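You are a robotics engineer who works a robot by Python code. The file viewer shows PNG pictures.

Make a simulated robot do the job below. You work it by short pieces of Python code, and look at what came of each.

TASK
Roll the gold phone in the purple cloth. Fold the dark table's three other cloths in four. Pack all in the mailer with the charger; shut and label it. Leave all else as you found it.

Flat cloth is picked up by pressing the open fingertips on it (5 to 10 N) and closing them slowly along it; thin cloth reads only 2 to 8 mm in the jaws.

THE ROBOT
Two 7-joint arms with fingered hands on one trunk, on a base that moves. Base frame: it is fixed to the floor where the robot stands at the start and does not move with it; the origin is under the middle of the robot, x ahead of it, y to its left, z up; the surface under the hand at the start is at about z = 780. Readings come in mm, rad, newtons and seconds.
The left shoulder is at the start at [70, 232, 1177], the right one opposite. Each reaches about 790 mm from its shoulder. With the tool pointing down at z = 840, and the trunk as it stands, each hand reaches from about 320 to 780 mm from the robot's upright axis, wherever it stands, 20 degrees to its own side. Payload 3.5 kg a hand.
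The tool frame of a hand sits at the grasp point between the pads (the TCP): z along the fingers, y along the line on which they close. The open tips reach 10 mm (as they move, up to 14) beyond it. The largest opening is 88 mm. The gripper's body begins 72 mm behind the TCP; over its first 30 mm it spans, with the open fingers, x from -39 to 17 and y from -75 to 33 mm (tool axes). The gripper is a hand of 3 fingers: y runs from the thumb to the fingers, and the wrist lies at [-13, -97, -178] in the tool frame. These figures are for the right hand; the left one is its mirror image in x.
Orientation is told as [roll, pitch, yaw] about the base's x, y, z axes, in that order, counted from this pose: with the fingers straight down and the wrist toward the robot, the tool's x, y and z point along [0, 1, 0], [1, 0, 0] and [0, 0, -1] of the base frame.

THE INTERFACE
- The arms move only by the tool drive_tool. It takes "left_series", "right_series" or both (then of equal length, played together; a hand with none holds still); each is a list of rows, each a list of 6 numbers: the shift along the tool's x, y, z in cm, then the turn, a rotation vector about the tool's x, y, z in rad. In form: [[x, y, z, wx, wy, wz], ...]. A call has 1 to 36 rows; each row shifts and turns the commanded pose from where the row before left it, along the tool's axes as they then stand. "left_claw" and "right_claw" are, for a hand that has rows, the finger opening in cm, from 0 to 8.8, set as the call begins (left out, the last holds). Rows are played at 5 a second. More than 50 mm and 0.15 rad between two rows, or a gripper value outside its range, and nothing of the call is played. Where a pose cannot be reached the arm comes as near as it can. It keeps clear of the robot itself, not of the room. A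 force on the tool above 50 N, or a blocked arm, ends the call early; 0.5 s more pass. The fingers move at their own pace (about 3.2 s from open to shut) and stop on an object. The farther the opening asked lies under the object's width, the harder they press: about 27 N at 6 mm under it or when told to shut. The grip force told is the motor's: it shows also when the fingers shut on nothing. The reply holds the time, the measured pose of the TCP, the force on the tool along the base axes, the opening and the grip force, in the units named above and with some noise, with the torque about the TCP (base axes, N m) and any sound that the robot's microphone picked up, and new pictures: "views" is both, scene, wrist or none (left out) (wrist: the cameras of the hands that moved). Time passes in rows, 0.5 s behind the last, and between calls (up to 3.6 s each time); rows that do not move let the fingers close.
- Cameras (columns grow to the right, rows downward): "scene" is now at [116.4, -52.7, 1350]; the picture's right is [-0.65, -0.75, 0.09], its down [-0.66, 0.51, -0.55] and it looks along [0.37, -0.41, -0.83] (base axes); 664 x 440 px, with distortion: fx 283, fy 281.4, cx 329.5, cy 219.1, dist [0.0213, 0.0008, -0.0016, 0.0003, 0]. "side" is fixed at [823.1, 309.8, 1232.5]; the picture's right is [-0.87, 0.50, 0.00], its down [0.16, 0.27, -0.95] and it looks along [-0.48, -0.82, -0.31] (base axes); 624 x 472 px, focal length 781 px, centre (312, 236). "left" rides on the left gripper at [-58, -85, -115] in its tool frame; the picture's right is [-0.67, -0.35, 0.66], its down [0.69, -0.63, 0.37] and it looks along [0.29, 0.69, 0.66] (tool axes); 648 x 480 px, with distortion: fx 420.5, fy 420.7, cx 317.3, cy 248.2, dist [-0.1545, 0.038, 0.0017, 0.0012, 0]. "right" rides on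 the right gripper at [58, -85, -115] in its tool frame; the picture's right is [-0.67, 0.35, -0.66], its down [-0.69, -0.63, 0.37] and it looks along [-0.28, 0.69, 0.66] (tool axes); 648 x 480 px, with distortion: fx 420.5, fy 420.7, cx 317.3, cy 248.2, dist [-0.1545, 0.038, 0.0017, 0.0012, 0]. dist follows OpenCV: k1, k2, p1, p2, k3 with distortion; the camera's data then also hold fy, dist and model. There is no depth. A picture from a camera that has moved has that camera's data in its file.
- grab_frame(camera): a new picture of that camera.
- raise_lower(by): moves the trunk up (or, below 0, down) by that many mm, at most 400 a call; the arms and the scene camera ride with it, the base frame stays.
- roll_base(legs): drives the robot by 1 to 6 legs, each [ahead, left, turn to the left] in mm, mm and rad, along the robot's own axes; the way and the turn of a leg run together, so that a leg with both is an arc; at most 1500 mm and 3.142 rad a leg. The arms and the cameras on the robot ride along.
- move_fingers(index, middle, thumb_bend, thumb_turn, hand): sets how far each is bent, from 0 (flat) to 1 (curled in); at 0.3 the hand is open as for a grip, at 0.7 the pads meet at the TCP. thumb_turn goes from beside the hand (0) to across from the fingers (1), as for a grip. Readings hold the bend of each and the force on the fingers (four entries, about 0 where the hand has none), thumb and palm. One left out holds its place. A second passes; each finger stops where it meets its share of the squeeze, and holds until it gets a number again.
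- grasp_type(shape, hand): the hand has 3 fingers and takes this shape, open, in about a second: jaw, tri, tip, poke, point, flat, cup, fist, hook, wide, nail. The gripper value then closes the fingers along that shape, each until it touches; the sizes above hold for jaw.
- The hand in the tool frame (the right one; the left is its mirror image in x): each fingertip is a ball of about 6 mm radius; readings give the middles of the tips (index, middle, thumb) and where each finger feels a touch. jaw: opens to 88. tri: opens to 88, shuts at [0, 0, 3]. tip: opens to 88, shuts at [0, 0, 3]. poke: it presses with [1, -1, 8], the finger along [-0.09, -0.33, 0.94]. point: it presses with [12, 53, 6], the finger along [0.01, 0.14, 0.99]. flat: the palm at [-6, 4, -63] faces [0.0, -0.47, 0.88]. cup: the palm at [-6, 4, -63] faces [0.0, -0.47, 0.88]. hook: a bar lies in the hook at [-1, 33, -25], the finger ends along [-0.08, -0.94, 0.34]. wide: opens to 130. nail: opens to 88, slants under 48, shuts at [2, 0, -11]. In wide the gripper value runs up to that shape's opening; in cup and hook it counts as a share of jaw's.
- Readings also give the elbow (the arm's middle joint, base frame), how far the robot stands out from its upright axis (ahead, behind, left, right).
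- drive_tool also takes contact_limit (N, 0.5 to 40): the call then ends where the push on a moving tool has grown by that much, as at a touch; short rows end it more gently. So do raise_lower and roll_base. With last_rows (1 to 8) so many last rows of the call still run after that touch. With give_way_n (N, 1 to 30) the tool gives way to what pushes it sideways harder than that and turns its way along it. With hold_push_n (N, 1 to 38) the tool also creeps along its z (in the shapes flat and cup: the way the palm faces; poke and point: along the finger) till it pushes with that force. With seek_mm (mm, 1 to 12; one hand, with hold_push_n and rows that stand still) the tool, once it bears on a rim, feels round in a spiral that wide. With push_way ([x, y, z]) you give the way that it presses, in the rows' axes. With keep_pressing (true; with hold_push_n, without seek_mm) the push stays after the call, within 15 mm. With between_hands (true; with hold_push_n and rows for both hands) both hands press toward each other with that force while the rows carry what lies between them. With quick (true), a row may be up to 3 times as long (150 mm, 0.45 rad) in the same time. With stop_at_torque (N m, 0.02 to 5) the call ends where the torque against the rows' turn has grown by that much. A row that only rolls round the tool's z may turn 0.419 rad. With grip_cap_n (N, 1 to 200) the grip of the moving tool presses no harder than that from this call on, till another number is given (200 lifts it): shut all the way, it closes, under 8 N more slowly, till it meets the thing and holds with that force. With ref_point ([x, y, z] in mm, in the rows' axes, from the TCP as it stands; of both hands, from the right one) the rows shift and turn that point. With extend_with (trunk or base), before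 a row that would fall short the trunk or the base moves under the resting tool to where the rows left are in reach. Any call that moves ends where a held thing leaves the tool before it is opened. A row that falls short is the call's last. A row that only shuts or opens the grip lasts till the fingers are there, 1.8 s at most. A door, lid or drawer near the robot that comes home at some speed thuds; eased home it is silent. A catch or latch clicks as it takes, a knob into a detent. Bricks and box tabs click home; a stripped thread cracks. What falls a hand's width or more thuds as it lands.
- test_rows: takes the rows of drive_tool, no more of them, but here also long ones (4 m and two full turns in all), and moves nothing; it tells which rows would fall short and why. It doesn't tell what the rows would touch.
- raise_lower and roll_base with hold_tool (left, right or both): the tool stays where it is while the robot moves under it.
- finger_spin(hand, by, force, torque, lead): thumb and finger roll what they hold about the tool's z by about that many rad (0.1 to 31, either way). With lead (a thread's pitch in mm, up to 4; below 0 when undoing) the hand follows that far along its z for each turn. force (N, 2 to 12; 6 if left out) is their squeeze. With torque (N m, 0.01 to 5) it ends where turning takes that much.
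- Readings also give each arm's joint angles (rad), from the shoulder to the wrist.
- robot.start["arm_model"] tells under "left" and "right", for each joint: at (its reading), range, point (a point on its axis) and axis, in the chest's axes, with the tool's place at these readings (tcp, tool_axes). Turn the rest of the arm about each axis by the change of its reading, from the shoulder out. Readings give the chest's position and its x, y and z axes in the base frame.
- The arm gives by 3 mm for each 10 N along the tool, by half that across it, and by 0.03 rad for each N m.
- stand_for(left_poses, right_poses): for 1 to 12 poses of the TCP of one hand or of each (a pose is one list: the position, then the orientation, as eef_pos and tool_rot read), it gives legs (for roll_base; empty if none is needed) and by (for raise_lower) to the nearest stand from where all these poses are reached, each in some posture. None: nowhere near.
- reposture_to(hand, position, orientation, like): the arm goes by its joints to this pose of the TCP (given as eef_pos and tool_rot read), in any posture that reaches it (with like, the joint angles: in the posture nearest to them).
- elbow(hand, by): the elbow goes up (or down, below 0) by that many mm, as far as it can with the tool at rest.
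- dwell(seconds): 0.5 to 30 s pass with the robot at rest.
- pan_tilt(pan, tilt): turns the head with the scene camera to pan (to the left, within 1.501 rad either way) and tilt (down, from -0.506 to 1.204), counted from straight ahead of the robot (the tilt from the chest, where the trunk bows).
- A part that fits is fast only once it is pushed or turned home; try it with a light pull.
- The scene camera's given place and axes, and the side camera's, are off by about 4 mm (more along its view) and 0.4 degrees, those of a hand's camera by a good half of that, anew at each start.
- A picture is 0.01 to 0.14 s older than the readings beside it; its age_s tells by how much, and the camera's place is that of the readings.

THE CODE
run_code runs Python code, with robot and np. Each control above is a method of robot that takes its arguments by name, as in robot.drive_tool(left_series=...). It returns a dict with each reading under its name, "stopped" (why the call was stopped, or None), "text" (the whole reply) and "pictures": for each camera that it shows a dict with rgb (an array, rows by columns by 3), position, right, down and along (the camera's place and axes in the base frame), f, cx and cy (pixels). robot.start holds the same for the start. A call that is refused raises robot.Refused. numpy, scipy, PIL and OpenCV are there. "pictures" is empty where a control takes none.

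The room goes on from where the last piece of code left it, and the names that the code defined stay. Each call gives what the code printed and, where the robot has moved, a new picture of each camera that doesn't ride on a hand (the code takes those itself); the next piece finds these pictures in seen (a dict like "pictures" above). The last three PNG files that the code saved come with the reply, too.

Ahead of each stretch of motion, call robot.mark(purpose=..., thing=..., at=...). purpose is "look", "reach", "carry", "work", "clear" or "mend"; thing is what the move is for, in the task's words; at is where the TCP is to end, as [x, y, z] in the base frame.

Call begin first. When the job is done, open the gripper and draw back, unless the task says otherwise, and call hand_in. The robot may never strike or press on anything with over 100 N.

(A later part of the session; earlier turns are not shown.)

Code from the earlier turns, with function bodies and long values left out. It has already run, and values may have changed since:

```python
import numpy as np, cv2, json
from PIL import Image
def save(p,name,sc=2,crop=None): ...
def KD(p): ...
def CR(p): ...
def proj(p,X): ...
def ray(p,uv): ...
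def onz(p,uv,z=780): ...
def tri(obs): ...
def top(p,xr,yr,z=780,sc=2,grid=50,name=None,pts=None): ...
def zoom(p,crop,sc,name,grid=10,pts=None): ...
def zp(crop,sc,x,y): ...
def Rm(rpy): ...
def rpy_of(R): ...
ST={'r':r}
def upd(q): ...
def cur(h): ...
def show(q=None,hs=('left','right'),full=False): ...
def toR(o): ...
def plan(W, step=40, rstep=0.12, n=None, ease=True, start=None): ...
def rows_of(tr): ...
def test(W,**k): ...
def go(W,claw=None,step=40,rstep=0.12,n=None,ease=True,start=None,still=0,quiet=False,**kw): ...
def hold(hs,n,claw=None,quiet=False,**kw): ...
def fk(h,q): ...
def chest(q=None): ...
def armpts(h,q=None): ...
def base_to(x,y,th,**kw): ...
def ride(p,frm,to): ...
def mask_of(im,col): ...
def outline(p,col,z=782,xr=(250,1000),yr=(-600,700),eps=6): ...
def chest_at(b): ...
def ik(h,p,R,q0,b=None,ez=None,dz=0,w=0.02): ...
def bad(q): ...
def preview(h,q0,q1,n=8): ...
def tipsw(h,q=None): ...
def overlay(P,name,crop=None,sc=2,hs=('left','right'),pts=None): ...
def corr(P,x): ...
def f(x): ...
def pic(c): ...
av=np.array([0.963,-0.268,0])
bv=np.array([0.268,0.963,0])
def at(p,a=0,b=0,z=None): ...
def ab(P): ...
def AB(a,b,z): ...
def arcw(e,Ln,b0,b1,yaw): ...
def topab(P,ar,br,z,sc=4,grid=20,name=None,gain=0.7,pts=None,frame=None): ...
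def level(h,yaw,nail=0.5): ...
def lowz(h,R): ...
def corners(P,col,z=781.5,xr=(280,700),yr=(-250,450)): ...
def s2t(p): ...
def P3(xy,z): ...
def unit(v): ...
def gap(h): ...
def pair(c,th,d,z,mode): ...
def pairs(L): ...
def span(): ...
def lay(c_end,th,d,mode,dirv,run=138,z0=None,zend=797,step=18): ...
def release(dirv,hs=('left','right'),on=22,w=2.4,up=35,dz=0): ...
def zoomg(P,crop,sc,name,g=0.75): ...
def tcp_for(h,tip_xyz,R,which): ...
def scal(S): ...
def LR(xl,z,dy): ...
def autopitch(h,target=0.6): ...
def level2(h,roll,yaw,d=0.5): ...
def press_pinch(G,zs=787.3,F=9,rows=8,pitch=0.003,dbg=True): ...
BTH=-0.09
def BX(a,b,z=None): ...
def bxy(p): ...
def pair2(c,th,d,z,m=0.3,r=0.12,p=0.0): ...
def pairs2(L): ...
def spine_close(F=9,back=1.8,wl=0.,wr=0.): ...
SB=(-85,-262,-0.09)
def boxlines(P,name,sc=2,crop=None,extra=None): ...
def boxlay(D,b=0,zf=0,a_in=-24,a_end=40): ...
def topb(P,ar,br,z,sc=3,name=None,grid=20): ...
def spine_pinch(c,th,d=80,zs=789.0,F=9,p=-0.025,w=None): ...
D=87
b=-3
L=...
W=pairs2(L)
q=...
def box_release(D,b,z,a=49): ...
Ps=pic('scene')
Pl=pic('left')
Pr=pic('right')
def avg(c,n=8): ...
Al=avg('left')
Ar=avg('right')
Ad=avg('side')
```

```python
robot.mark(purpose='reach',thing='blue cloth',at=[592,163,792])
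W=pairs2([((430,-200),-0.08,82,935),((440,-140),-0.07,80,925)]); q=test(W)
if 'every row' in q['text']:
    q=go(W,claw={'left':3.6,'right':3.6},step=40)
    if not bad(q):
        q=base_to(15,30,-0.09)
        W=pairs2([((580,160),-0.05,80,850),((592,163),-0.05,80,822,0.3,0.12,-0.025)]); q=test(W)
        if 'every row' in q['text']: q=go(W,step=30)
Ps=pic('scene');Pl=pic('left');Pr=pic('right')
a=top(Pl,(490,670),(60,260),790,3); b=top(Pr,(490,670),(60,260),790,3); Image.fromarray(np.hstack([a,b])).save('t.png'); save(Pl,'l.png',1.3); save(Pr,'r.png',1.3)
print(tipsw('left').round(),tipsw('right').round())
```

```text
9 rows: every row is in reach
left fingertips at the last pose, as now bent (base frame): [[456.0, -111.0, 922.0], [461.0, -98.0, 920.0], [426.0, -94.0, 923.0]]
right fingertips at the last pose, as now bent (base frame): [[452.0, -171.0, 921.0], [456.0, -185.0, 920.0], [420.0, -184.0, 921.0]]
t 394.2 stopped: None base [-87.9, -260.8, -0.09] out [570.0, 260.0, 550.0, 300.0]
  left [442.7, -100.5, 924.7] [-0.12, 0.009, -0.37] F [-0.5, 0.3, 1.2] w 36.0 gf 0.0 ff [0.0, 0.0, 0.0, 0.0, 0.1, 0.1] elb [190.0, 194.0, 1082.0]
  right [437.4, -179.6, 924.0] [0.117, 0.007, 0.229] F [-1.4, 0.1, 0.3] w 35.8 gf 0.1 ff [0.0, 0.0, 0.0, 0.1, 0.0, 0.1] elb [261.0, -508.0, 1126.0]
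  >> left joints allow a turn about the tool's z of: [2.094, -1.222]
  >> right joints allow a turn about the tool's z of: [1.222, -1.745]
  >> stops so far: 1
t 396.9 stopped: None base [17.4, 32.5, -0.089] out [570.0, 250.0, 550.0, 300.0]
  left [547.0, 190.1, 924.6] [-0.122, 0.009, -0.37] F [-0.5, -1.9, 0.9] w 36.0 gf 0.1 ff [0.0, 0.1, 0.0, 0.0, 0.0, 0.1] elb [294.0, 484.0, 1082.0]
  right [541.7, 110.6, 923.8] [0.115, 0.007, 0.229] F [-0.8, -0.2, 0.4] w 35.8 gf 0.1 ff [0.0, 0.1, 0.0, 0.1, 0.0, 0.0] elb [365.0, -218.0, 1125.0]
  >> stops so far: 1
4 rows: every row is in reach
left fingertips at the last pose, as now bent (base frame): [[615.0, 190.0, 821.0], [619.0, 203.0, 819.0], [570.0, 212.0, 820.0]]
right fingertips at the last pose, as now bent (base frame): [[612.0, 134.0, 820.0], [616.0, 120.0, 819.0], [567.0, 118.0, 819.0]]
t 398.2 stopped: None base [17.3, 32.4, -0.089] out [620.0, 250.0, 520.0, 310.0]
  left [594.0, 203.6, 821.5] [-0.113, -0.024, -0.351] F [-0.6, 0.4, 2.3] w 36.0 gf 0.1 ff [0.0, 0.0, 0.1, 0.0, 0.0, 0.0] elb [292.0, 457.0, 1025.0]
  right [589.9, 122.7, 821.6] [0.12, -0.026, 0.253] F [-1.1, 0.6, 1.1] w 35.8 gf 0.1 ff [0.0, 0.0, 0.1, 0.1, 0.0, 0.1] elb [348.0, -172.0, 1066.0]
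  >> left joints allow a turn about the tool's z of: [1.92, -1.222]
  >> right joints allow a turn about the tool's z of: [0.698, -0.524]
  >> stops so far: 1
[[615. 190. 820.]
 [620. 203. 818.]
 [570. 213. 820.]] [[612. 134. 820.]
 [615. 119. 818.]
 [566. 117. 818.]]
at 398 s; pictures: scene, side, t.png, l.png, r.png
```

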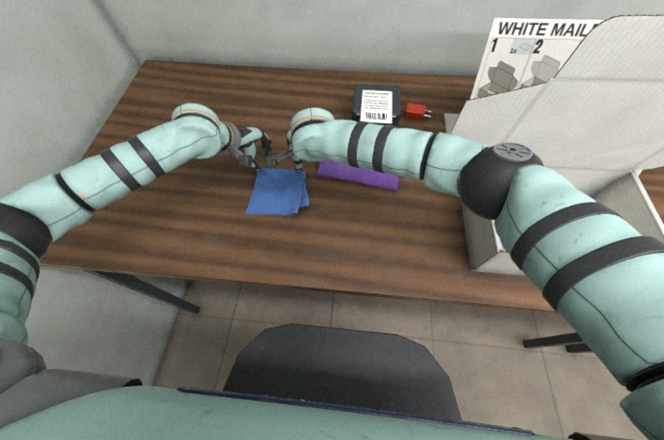

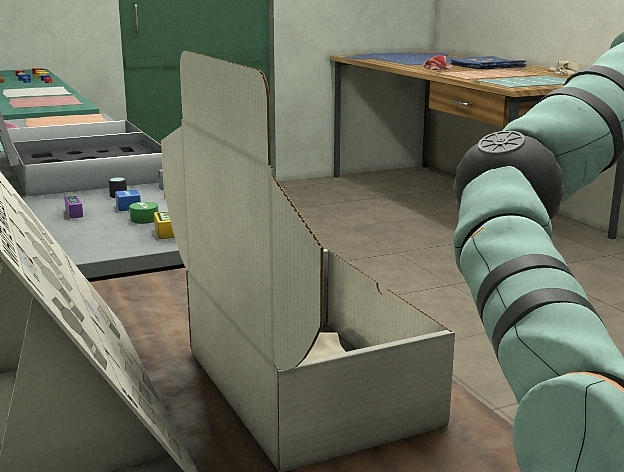

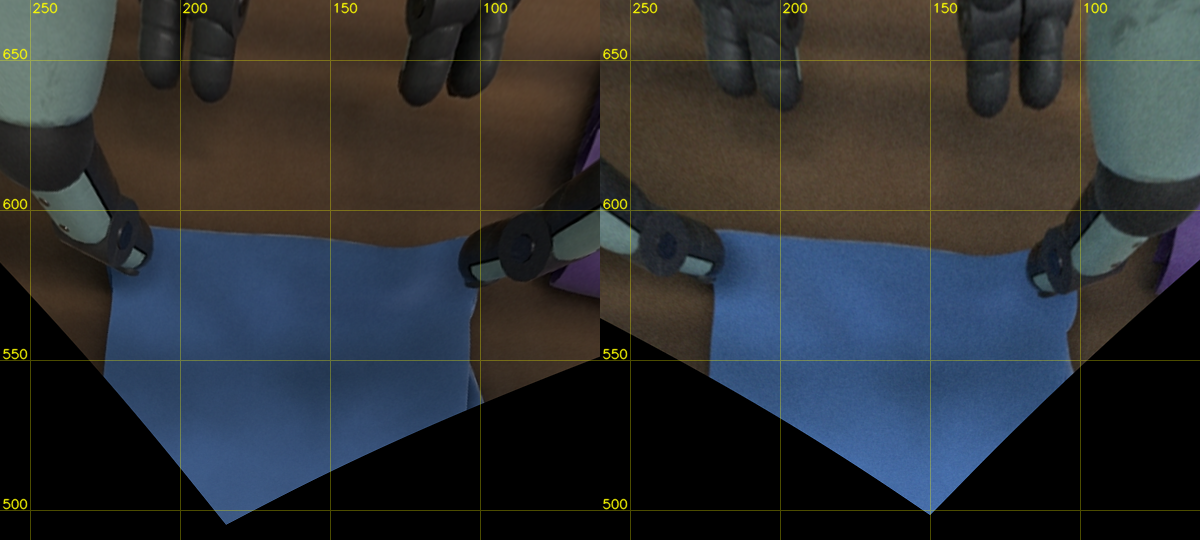

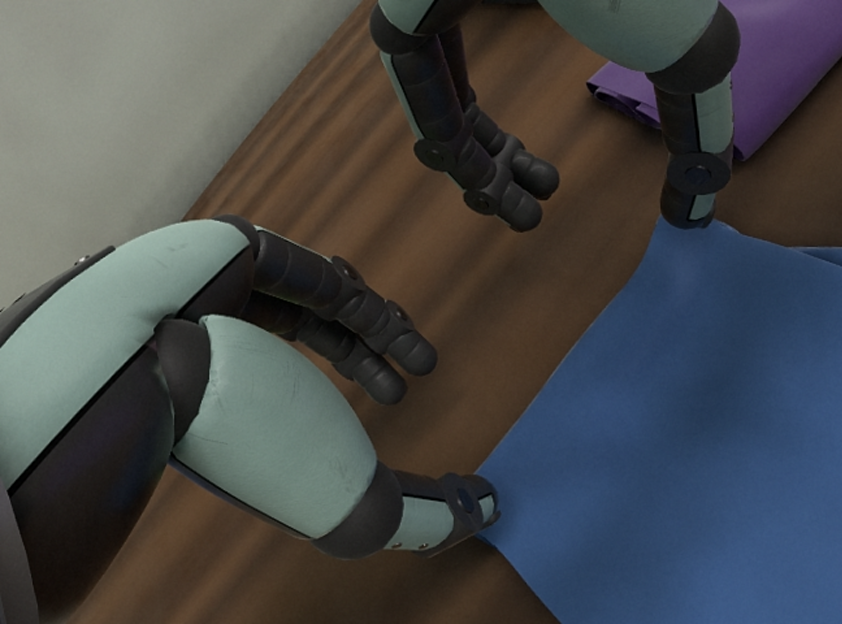

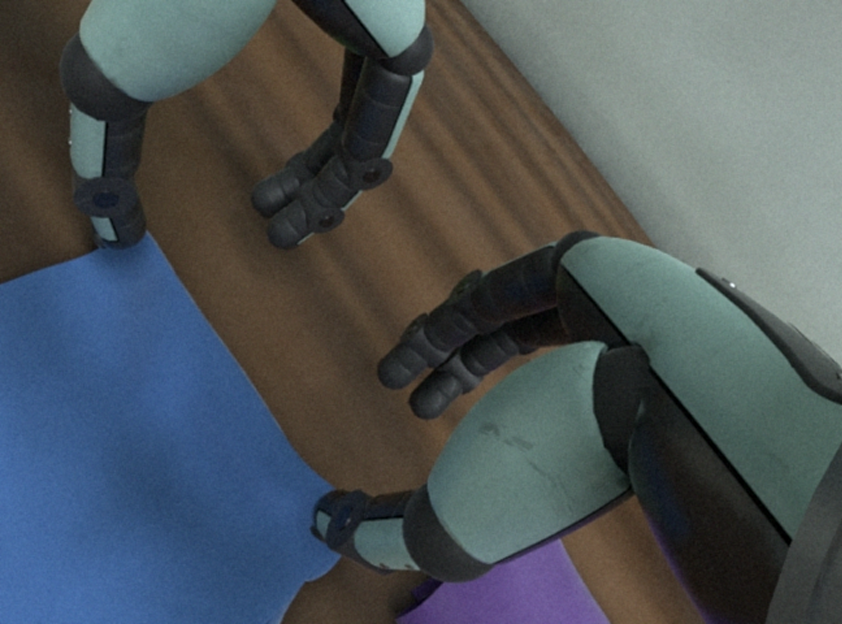

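```python
ok=spine_pinch((585.5,159),-0.06)
if ok: ok=spine_close(back=1.6)
Pl=pic('left');Pr=pic('right'); save(Pl,'l0.png',1.0)
if ok:
    robot.mark(purpose='carry',thing='blue cloth',at=[510,150,920])
    D=span()
    W=pairs2([((566,160),-0.062,D,812),((530,158),-0.075,D+0.5,880),((510,150),-0.09,D+0.5,925)]); q=test(W)
    if 'every row' in q['text']: q=go(W,step=16)
print(gap('left'),gap('right'),span())
Ps=pic('scene');Pl=pic('left');Pr=pic('right'); save(Pl,'l.png',1.3); save(Pr,'r.png',1.3)
```

```text
2 rows: every row is in reach
left fingertips at the last pose, as now bent (base frame): [[608.0, 185.0, 790.0], [613.0, 198.0, 788.0], [564.0, 207.0, 789.0]]
right fingertips at the last pose, as now bent (base frame): [[605.0, 131.0, 791.0], [609.0, 116.0, 790.0], [560.0, 115.0, 790.0]]
t 400.7 stopped: None base [17.4, 32.5, -0.089] out [610.0, 250.0, 520.0, 310.0]
  left [587.3, 197.7, 792.8] [-0.124, -0.024, -0.36] F [0.3, 1.9, 5.5] w 36.4 gf 0.2 ff [0.0, 0.0, 0.0, 0.0, 0.0, 0.0] elb [287.0, 450.0, 1009.0]
     tips [[-4.9, 23.9, 2.9], [8.9, 24.6, 2.9], [0.5, -25.3, 1.3]] q [0.724, 0.911, -0.794, 1.628, 1.075, -0.965, 0.838]
  right [582.7, 120.4, 791.7] [0.12, -0.021, 0.236] F [0.5, -0.1, 10.8] w 35.6 gf 0.1 ff [0.0, 0.0, 0.0, 0.1, 0.0, 0.0] elb [340.0, -167.0, 1049.0]
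     tips [[4.6, 24.4, 3.2], [-10.1, 23.7, 2.6], [-0.1, -24.2, 2.9]] q [1.349, 0.096, -1.389, 0.988, 0.955, -0.986, 1.44]
  >> left joints allow a turn about the tool's z of: [1.745, -1.222]
  >> right joints allow a turn about the tool's z of: [0.698, -0.349]
  >> stops so far: 1
[[607.9 184.4 791.1]
 [613.4 196.9 789.4]
 [563.8 206.9 790.8]] [[605.3 130.9 789.6]
 [608.1 116.5 788.4]
 [559.2 115.  788.3]]
t 403.2 stopped: None base [17.4, 32.4, -0.089] out [580.0, 250.0, 530.0, 300.0]
  left [572.9, 201.7, 792.8] [-0.127, -0.03, -0.36] F [1.0, -2.0, 10.8] w 0.0 gf 27.0 ff [0.0, 0.0, 0.0, 0.0, 0.0, 0.0] elb [277.0, 460.0, 1009.0]
     tips [[-6.6, 2.2, 2.9], [8.3, 0.4, 4.4], [-0.5, -8.9, 3.1]] q [0.682, 0.942, -0.782, 1.693, 1.051, -0.965, 0.869]
  right [567.0, 117.2, 791.8] [0.12, -0.026, 0.236] F [0.6, 4.7, 7.0] w 0.0 gf 26.8 ff [0.0, 0.0, 0.0, 0.0, 0.0, 0.1] elb [340.0, -181.0, 1045.0]
     tips [[6.4, 3.1, 4.1], [-7.1, 5.3, 3.9], [1.8, -8.0, 2.9]] q [1.325, 0.14, -1.391, 1.105, 0.911, -1.045, 1.524]
  >> left joints allow a turn about the tool's z of: [2.094, -1.745]
  >> right joints allow a turn about the tool's z of: [0.873, -0.524]
  >> stops so far: 1
gaps {'left': 10.2, 'right': 12.2} span 84.70572589854831
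5 rows: every row is in reach
left fingertips at the last pose, as now bent (base frame): [[513.0, 188.0, 920.0], [518.0, 202.0, 917.0], [505.0, 196.0, 919.0]]
right fingertips at the last pose, as now bent (base frame): [[508.0, 113.0, 918.0], [513.0, 99.0, 916.0], [499.0, 105.0, 918.0]]
t 406.5 stopped: None base [17.3, 32.5, -0.089] out [520.0, 250.0, 560.0, 310.0]
  left [513.4, 192.3, 920.8] [-0.124, 0.005, -0.388] F [0.7, -6.0, 0.3] w 0.0 gf 26.9 ff [0.1, 0.0, 0.1, 0.0, 0.1, 0.0] elb [276.0, 499.0, 1083.0]
  right [506.5, 107.2, 921.1] [0.124, -0.002, 0.209] F [-0.6, 5.4, -0.8] w 0.0 gf 26.8 ff [0.0, 0.1, 0.1, 0.0, 0.1, 0.0] elb [361.0, -230.0, 1106.0]
  >> left joints allow a turn about the tool's z of: [2.269, -1.222]
  >> right joints allow a turn about the tool's z of: [1.047, -2.269]
  >> stops so far: 1
8.1 12.5 85.3792714890447
at 407 s; pictures: scene, side, l0.png, l.png, r.png
```

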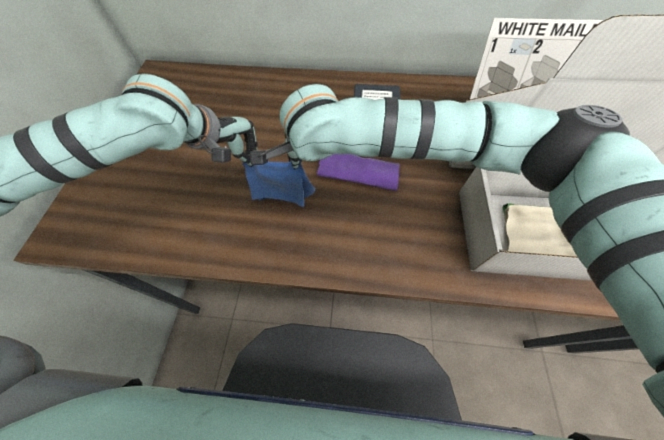

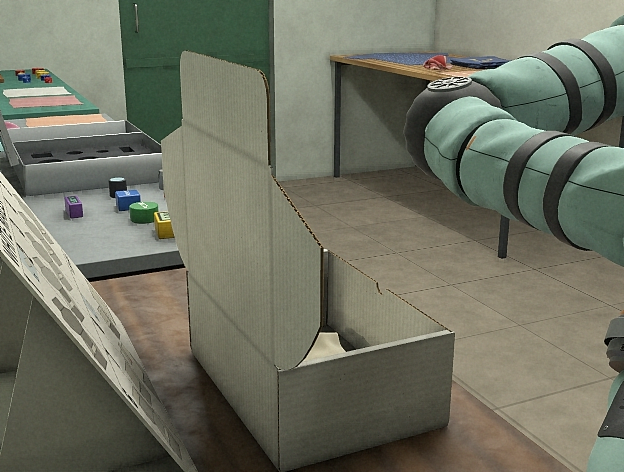

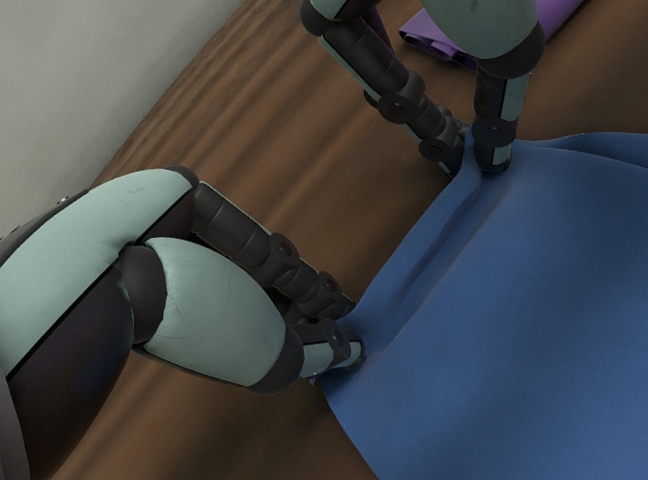

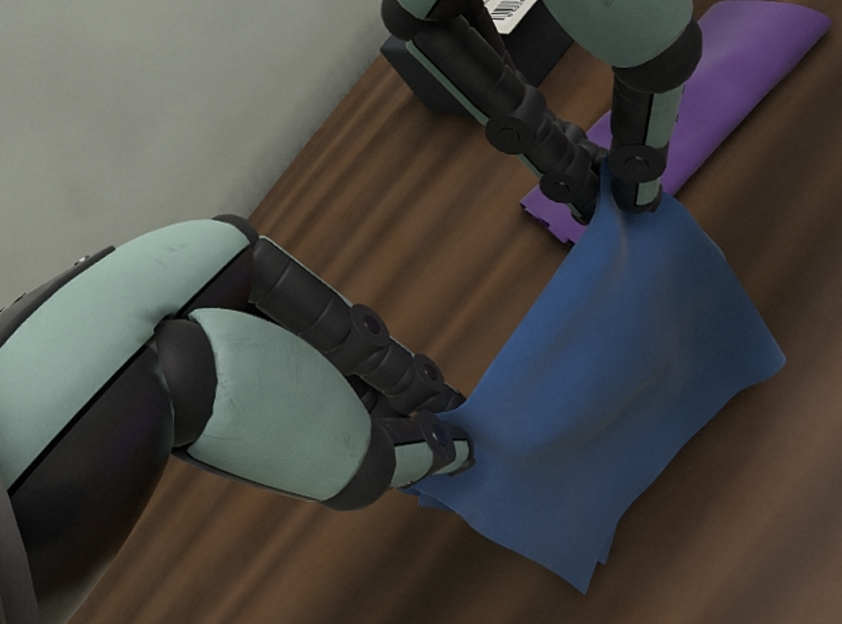

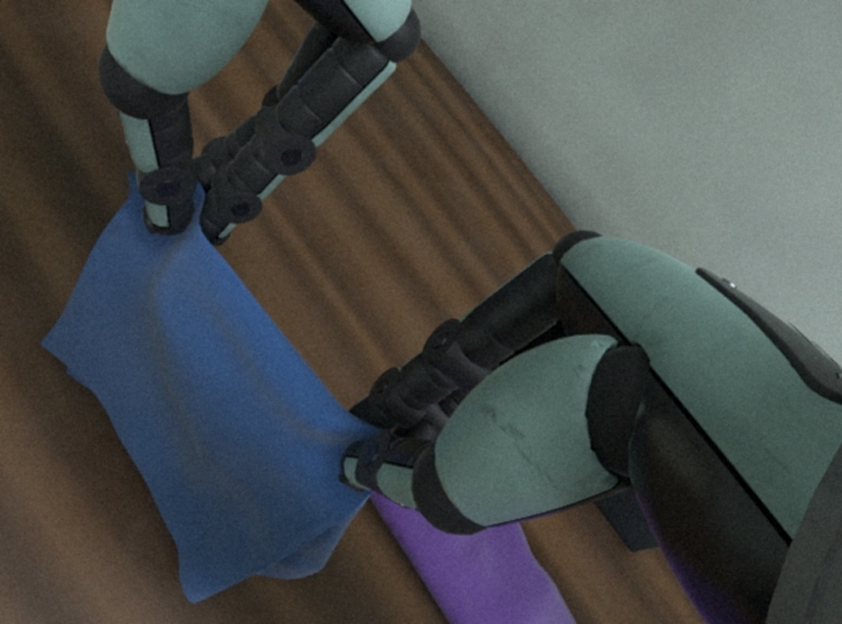

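```python
s=1.3
print('BR',tri([(Pl,(786/s,364/s)),(Pr,(192/s,602/s))])); print('BL',tri([(Pl,(585/s,594/s)),(Pr,(42/s,344/s))]))
b0=ST['r']['robot x, y, heading']
c=ride(BX(-24,0,1028),SB,b0); print(c)
robot.mark(purpose='carry',thing='blue cloth',at=list(BX(-24,0,1028)))
D=83.5
W=pairs2([((500,40),-0.09,D,985),(c[:2],b0[2],D,1028)]); q=test(W)
if 'every row' in q['text']:
    q=go(W,step=28); print(gap('left'),gap('right'),span())
    if not bad(q) and min(gap('left'),gap('right'))>3:
        q=base_to(*SB); print(gap('left'),gap('right'),span())
Ps=pic('scene');Pl=pic('left');Pr=pic('right'); save(Pl,'l.png',1.3); save(Pr,'r.png',1.3); Pd=pic('side'); zoom(Pd,(260,130,470,380),4,'d.png')
```

```text
BR (array([465.9,  98.3, 810.8]), [0.7, 0.7])
BL (array([489.5, 219.6, 803.6]), [0.2, 0.2])
[ 494.78609947 -106.82703301 1028.        ]
9 rows: every row is in reach
left fingertips at the last pose, as now bent (base frame): [[498.0, -70.0, 1025.0], [500.0, -56.0, 1024.0], [490.0, -62.0, 1025.0]]
right fingertips at the last pose, as now bent (base frame): [[493.0, -142.0, 1026.0], [497.0, -156.0, 1024.0], [484.0, -150.0, 1026.0]]
t 410.1 stopped: None base [17.3, 32.5, -0.089] out [530.0, 250.0, 340.0, 520.0]
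  left [497.7, -66.4, 1027.1] [-0.113, 0.004, -0.386] F [0.4, -2.0, 1.0] w 0.0 gf 27.3 ff [0.0, 0.0, 0.0, 0.0, 0.0, 0.0] elb [408.0, 280.0, 1134.0]
  right [491.6, -150.4, 1029.3] [0.119, -0.002, 0.211] F [-0.8, 2.9, -0.4] w 0.0 gf 27.3 ff [0.0, 0.1, 0.0, 0.0, 0.0, 0.1] elb [252.0, -447.0, 1179.0]
  >> left joints allow a turn about the tool's z of: [2.443, -1.396]
  >> right joints allow a turn about the tool's z of: [1.222, -1.92]
  >> stops so far: 1
7.5 12.2 84.22119685684834
t 412.8 stopped: None base [-88.6, -257.2, -0.092] out [530.0, 260.0, 340.0, 520.0]
  left [394.5, -360.6, 1027.1] [-0.112, 0.004, -0.387] F [-0.4, -2.9, 0.7] w 0.0 gf 26.7 ff [0.0, 0.0, 0.0, 0.1, 0.0, 0.0] elb [306.0, -13.0, 1134.0]
  right [388.2, -444.7, 1029.3] [0.119, -0.002, 0.209] F [-0.7, 3.9, 0.7] w 0.0 gf 26.8 ff [0.0, 0.0, 0.1, 0.0, 0.2, 0.0] elb [148.0, -740.0, 1179.0]
  >> stops so far: 1
7.5 12.2 84.33563896716497
at 414 s; pictures: scene, side, l.png, r.png, d.png
```

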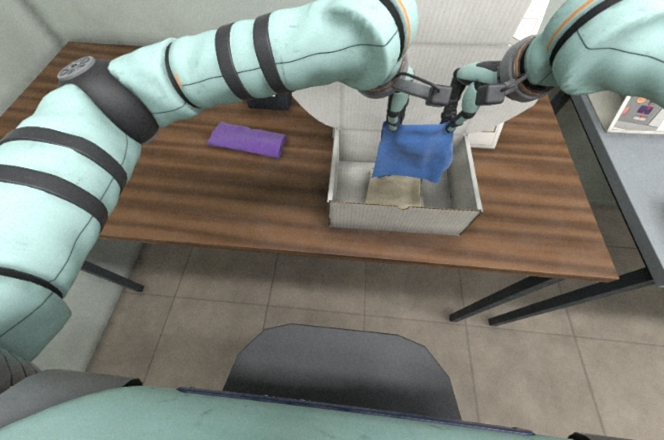

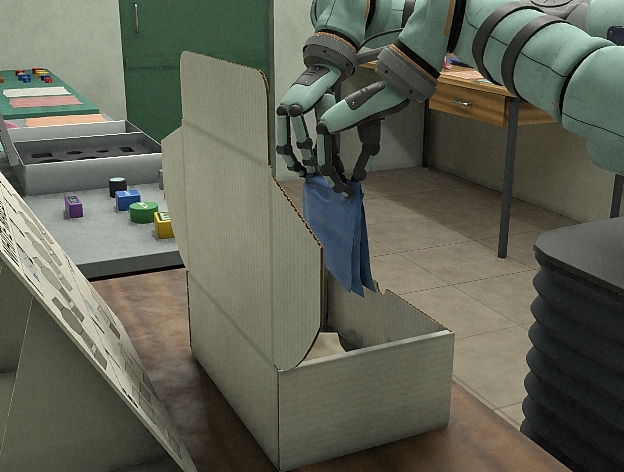

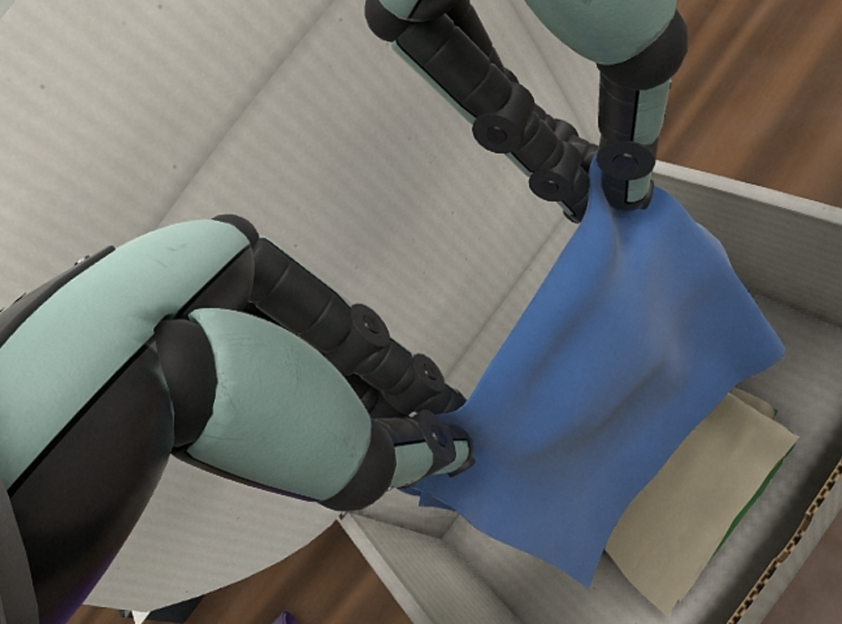

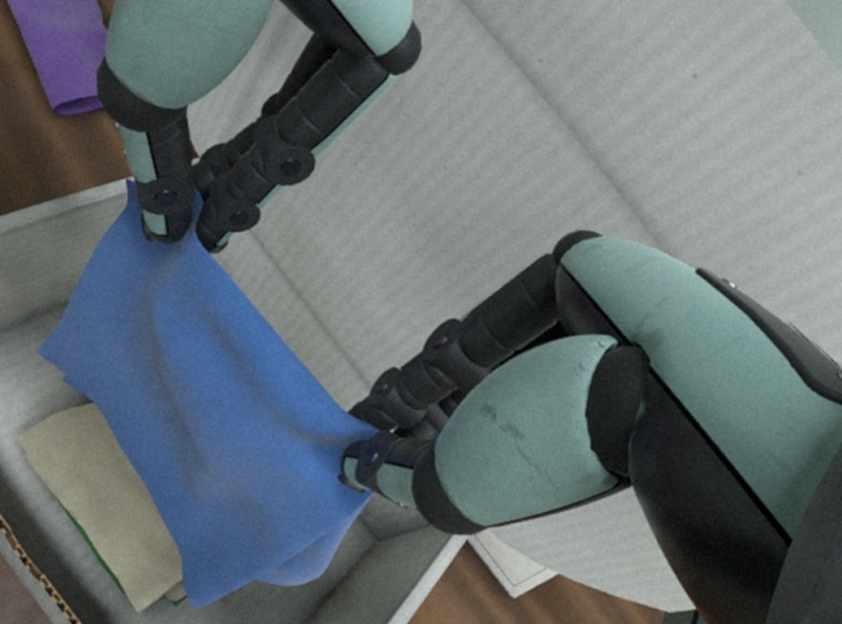

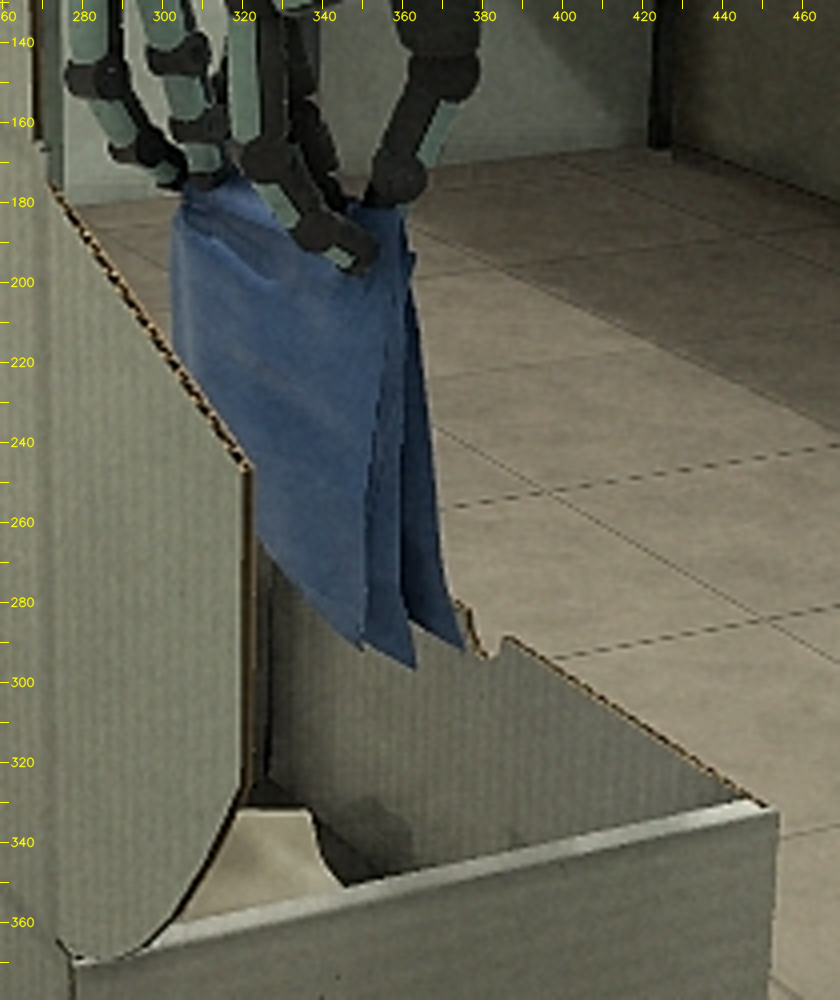

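```python
robot.mark(purpose='carry',thing='blue cloth',at=list(BX(41,-2,817)))
D=83; b=-2
L=[(BX(-30,b),BTH,D,985),(BX(-48,b),BTH,D,952),(BX(-66,b),BTH,D,926),(BX(-60,b),BTH,D,912),(BX(-12,b),BTH,D,865),(BX(33,b),BTH,D,824),(BX(41,b),BTH,D,817)]
W=pairs2(L); q=test(W,step=16)
if 'every row' in q['text']:
    q=go(W,step=16); print(gap('left'),gap('right'),span(),bxy(cur('left')[0]),bxy(cur('right')[0]))
    Pl=pic('left'); save(Pl,'l0.png',1)
    if not bad(q):
        robot.mark(purpose='clear',thing='blue cloth',at=list(BX(-5,0,935)))
        box_release(D,b,819)
Ps=pic('scene');Pl=pic('left');Pr=pic('right'); save(Pl,'l.png',1.3)
Image.fromarray(np.vstack([topb(Pl,(-100,110),(-150,150),805),topb(Pr,(-100,110),(-150,150),805)])).save('t.png')
```

```text
21 rows: every row is in reach
left fingertips at the last pose, as now bent (base frame): [[460.0, -372.0, 815.0], [464.0, -357.0, 813.0], [453.0, -364.0, 814.0]]
right fingertips at the last pose, as now bent (base frame): [[455.0, -442.0, 814.0], [460.0, -456.0, 812.0], [446.0, -450.0, 814.0]]
t 418.9 stopped: None base [-88.5, -257.1, -0.092] out [600.0, 260.0, 320.0, 480.0]
  left [460.8, -365.9, 817.0] [-0.122, 0.0, -0.388] F [0.0, -1.5, 1.9] w 0.0 gf 27.5 ff [0.0, 0.0, 0.1, 0.1, 0.0, 0.0] elb [274.0, -32.0, 1028.0]
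  right [453.8, -448.3, 816.8] [0.117, -0.002, 0.209] F [-2.1, 0.0, -0.2] w 0.0 gf 26.8 ff [0.0, 0.0, 0.1, 0.1, 0.0, 0.0] elb [163.0, -698.0, 1054.0]
  >> left joints allow a turn about the tool's z of: [1.571, -1.396]
  >> right joints allow a turn about the tool's z of: [1.396, -0.349]
  >> stops so far: 1
7.5 12.2 82.69679558483512 [40.9 41.9] [ 41.4 -40.8]
5 rows: every row is in reach
left fingertips at the last pose, as now bent (base frame): [[430.0, -373.0, 932.0], [435.0, -360.0, 931.0], [399.0, -355.0, 932.0]]
right fingertips at the last pose, as now bent (base frame): [[424.0, -431.0, 933.0], [427.0, -445.0, 931.0], [390.0, -444.0, 931.0]]
t 422.0 stopped: None base [-88.5, -257.1, -0.092] out [560.0, 260.0, 340.0, 510.0]
  left [415.5, -360.7, 934.4] [-0.117, -0.031, -0.386] F [0.8, 1.7, 1.2] w 23.6 gf 0.0 ff [0.1, 0.0, 0.1, 0.0, 0.0, 0.0] elb [291.0, -8.0, 1071.0]
  right [408.0, -440.3, 933.8] [0.115, -0.033, 0.215] F [-2.2, 0.1, 0.7] w 22.8 gf 0.1 ff [0.0, 0.0, 0.0, 0.0, 0.0, 0.0] elb [151.0, -732.0, 1118.0]
  >> left joints allow a turn about the tool's z of: [2.443, -1.047]
  >> right joints allow a turn about the tool's z of: [1.222, -2.443]
  >> stops so far: 1
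at 422 s; pictures: scene, side, l0.png, l.png, t.png
```

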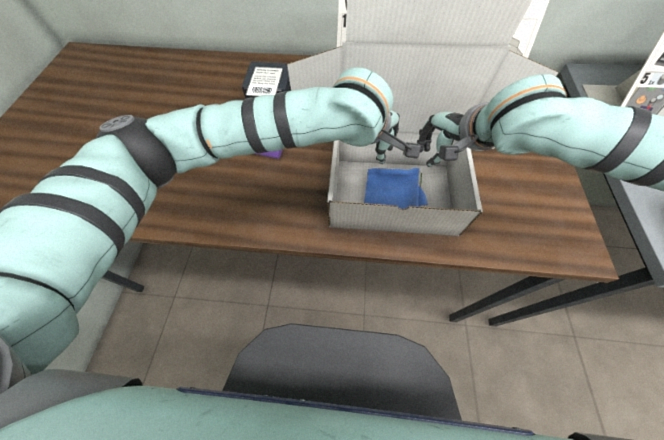

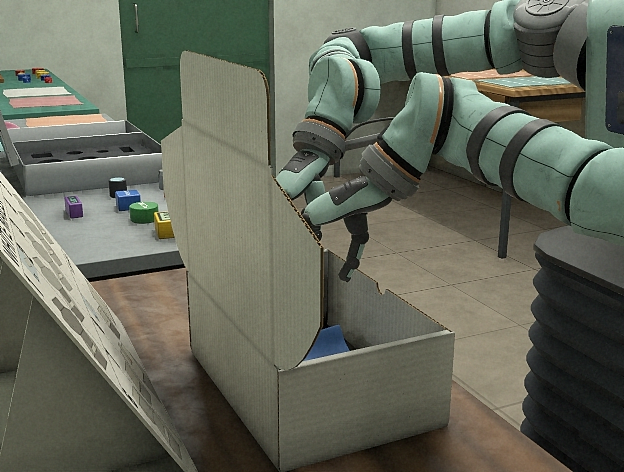

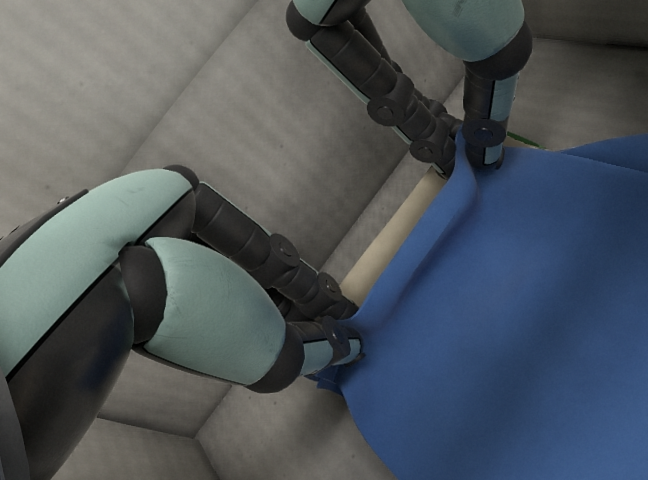

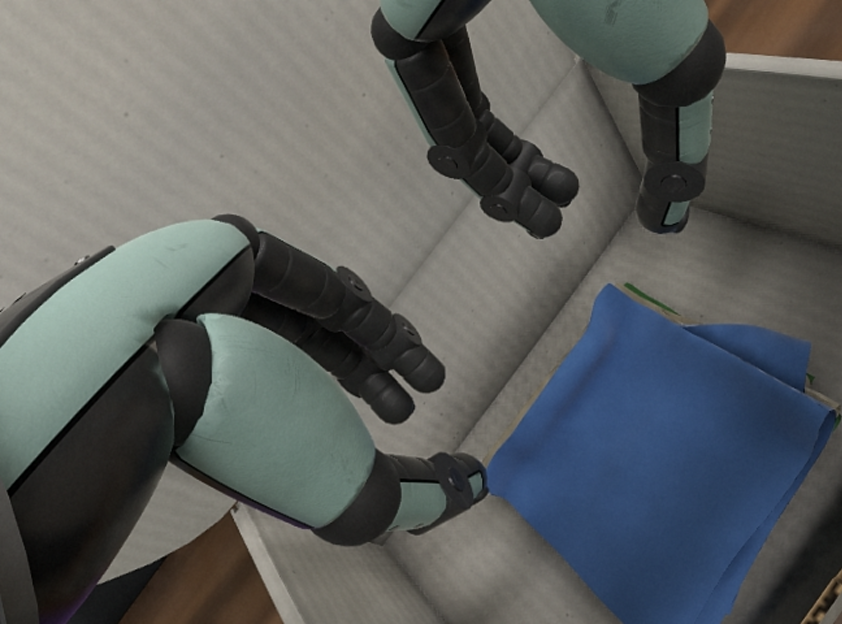

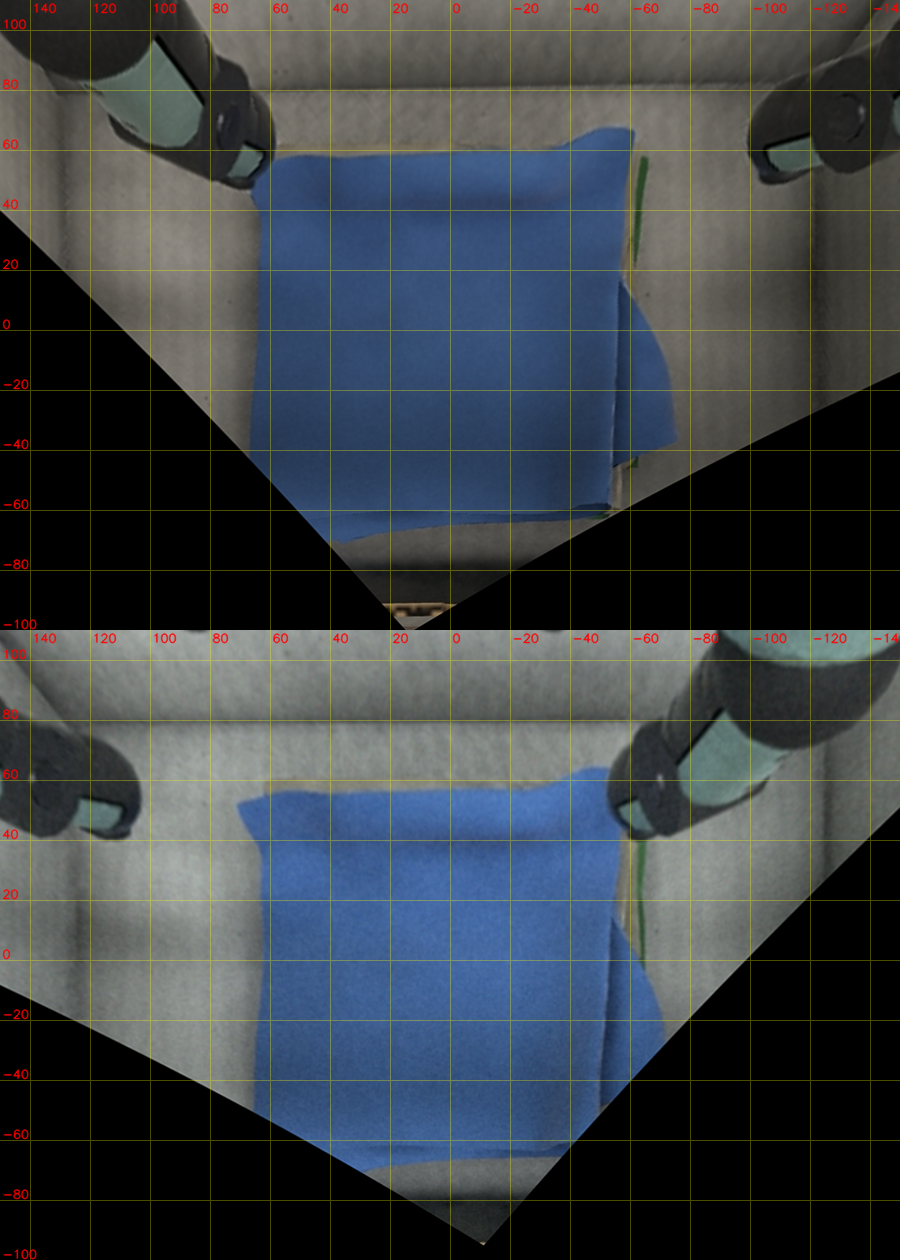

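```python
robot.mark(purpose='reach',thing='gold phone rolled in the purple cloth',at=[587,-31,792])
W={'left':[((440,-200,935),(-0.05,-0.02,-0.33)),((500,-80,900),(0,-0.015,-0.28)),((583,-30,845),(0,-0.015,-0.28))],
   'right':[((385,-520,950),(0.08,0,0.25)),((360,-590,965),(0.03,0,0.3)),((350,-620,965),(0,0,0.3))]}
q=test(W)
if 'every row' in q['text']:
    q=go(W,claw={'left':8.7},step=40)
Ps=pic('scene');Pl=pic('left'); save(Pl,'l.png',1.5)
print(av,bv,ab(cur('left')[0]))
Image.fromarray(np.hstack([topab(Pl,(500,650),(0,260),792,sc=2.5),topab(scal(Ps),(500,650),(0,260),792,sc=2.5)])).save('t.png')
```

```text
13 rows: every row is in reach
left fingertips at the last pose, as now bent (base frame): [[599.0, -41.0, 842.0], [603.0, -27.0, 842.0], [566.0, -26.0, 842.0]]
right fingertips at the last pose, as now bent (base frame): [[364.0, -610.0, 962.0], [368.0, -623.0, 962.0], [332.0, -625.0, 962.0]]
t 425.8 stopped: None base [-88.5, -257.1, -0.092] out [710.0, 260.0, 500.0, 600.0]
  left [583.8, -31.1, 844.4] [-0.002, -0.014, -0.284] F [0.7, -0.3, 2.0] w 87.2 gf 0.0 ff [0.1, 0.0, 0.0, 0.0, 0.1, 0.0] elb [235.0, 138.0, 1067.0]
  right [349.3, -619.4, 965.1] [0.002, 0.005, 0.297] F [0.3, 0.8, -0.5] w 22.8 gf 0.1 ff [0.0, 0.0, 0.0, 0.0, 0.0, 0.1] elb [13.0, -797.0, 1206.0]
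  >> left joints allow a turn about the tool's z of: [0.873, -1.745]
  >> right joints allow a turn about the tool's z of: [1.396, -1.745]
  >> stops so far: 1
[ 0.963 -0.268  0.   ] [0.268 0.963 0.   ] [[570.5 126.5 844.4]]
at 426 s; pictures: scene, side, l.png, t.png
```

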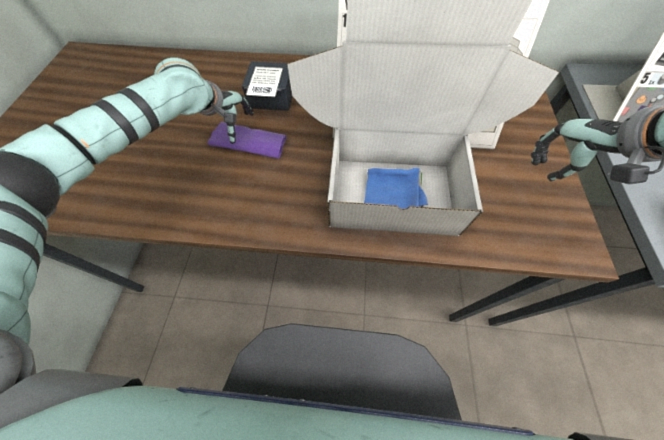

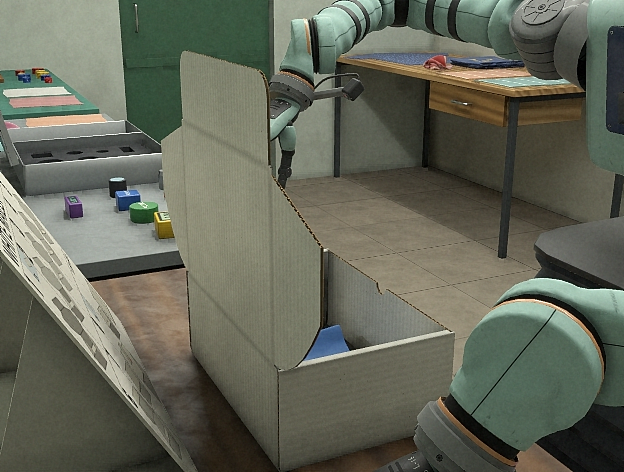

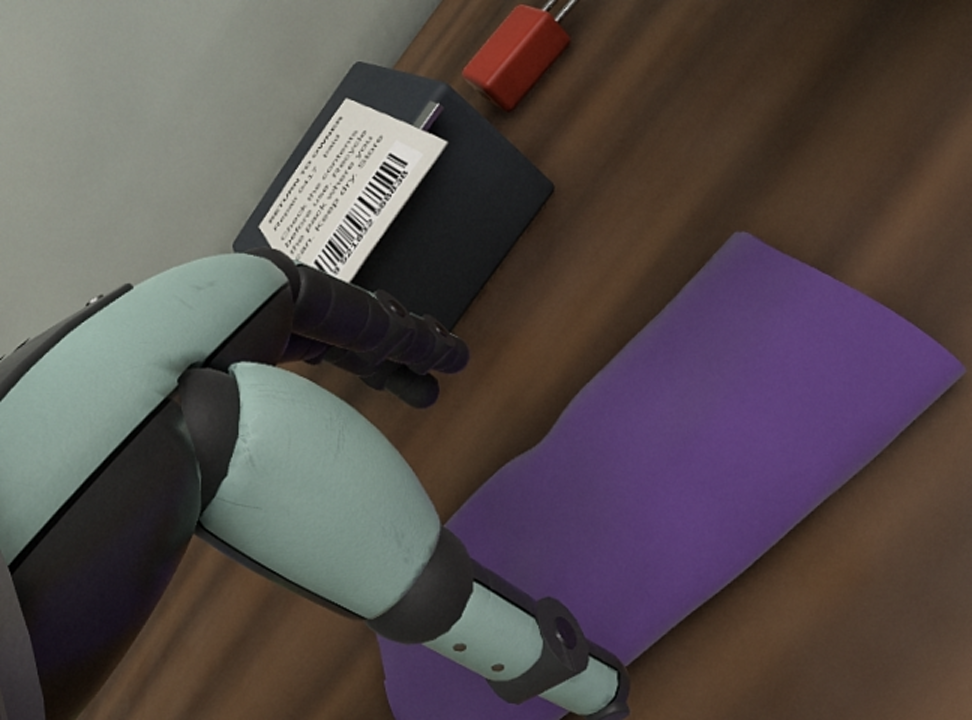

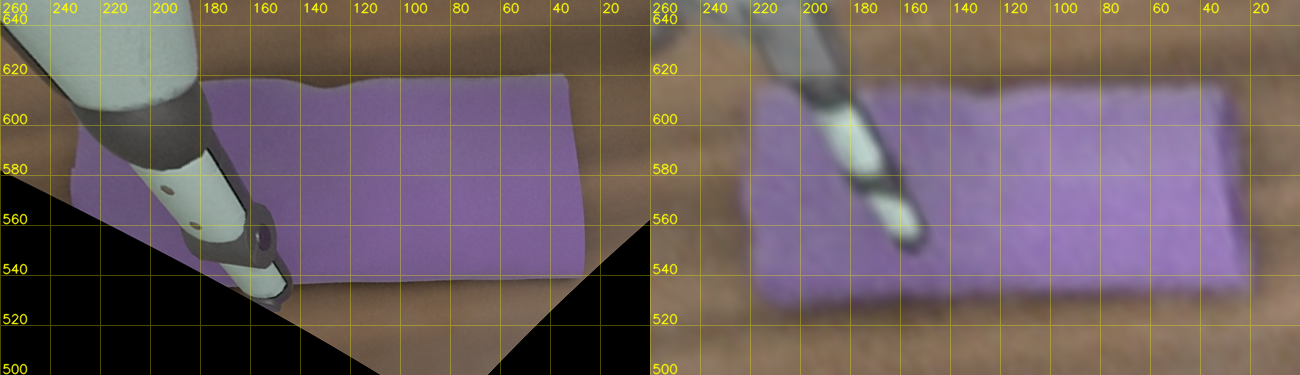

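```python
Pl_lab=Pl
q=upd(robot.grasp_type(shape='nail',hand='left'))
W={'left':[(AB(574.5,128,820),(0,-0.015,-0.275)),(AB(574.5,128,795),None)]}
q=test({'left':W['left']+[(AB(574.5,128,784),None)]})
if 'every row' in q['text']:
    q=go(W,step=20,claw={'left':8.8})
    pl,_=cur('left')
    q=go({'left':[(at(pl,0,0,789),None)]},step=5,ease=False,still=4,hold_push_n=6,keep_pressing=True); show(q,('left',),True)
A0=pic('left'); save(A0,'l.png',1.5); print(ab(tipsw('left')))
```

```text
2 rows: every row is in reach
left fingertips at the last pose, as now bent (base frame): [[634.0, -44.0, 783.0], [586.0, -22.0, 820.0], [539.0, -17.0, 782.0]]
t 428.1 stopped: None base [-88.5, -257.1, -0.092] out [700.0, 260.0, 480.0, 600.0]
  left [587.7, -30.7, 794.8] [-0.002, -0.014, -0.276] F [-0.6, 0.6, 1.0] w 81.2 gf 0.1 ff [0.0, 0.0, 0.1, 0.0, 0.0, 0.0] elb [236.0, 120.1, 1043.0]
  >> left joints allow a turn about the tool's z of: [0.698, -1.571]
  >> stops so far: 1
t 429.9 stopped: None base [-88.5, -257.1, -0.092] out [700.0, 260.0, 470.0, 600.0]
  left [587.5, -31.0, 787.1] [-0.002, -0.012, -0.276] F [-1.6, 1.9, 4.9] w 82.0 gf 0.0 ff [0.5, 0.0, 0.0, 0.1, 2.4, 0.1] elb [237.0, 116.0, 1039.0]
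  >> left joints allow a turn about the tool's z of: [0.698, -1.571]
  >> stops so far: 1
t 429.9 stopped: None base [-88.5, -257.1, -0.092] out [700.0, 260.0, 470.0, 600.0]
  left [587.5, -31.0, 787.1] [-0.002, -0.012, -0.276] F [-1.6, 1.9, 4.9] w 82.0 gf 0.0 ff [0.5, 0.0, 0.0, 0.1, 2.4, 0.1] elb [237.0, 116.0, 1039.0]
     tips [[-0.3, 50.4, 1.7], [7.0, -3.1, -38.8], [0.0, -50.6, 0.4]] q [0.972, 0.829, -0.937, 1.103, 1.225, -0.827, 0.545]
  >> left joints allow a turn about the tool's z of: [0.698, -1.571]
  >> stops so far: 1
[[624.5 127.1 786. ]
 [570.5 134.7 825.8]
 [523.5 127.8 786.1]]
at 430 s; pictures: scene, side, l.png
```

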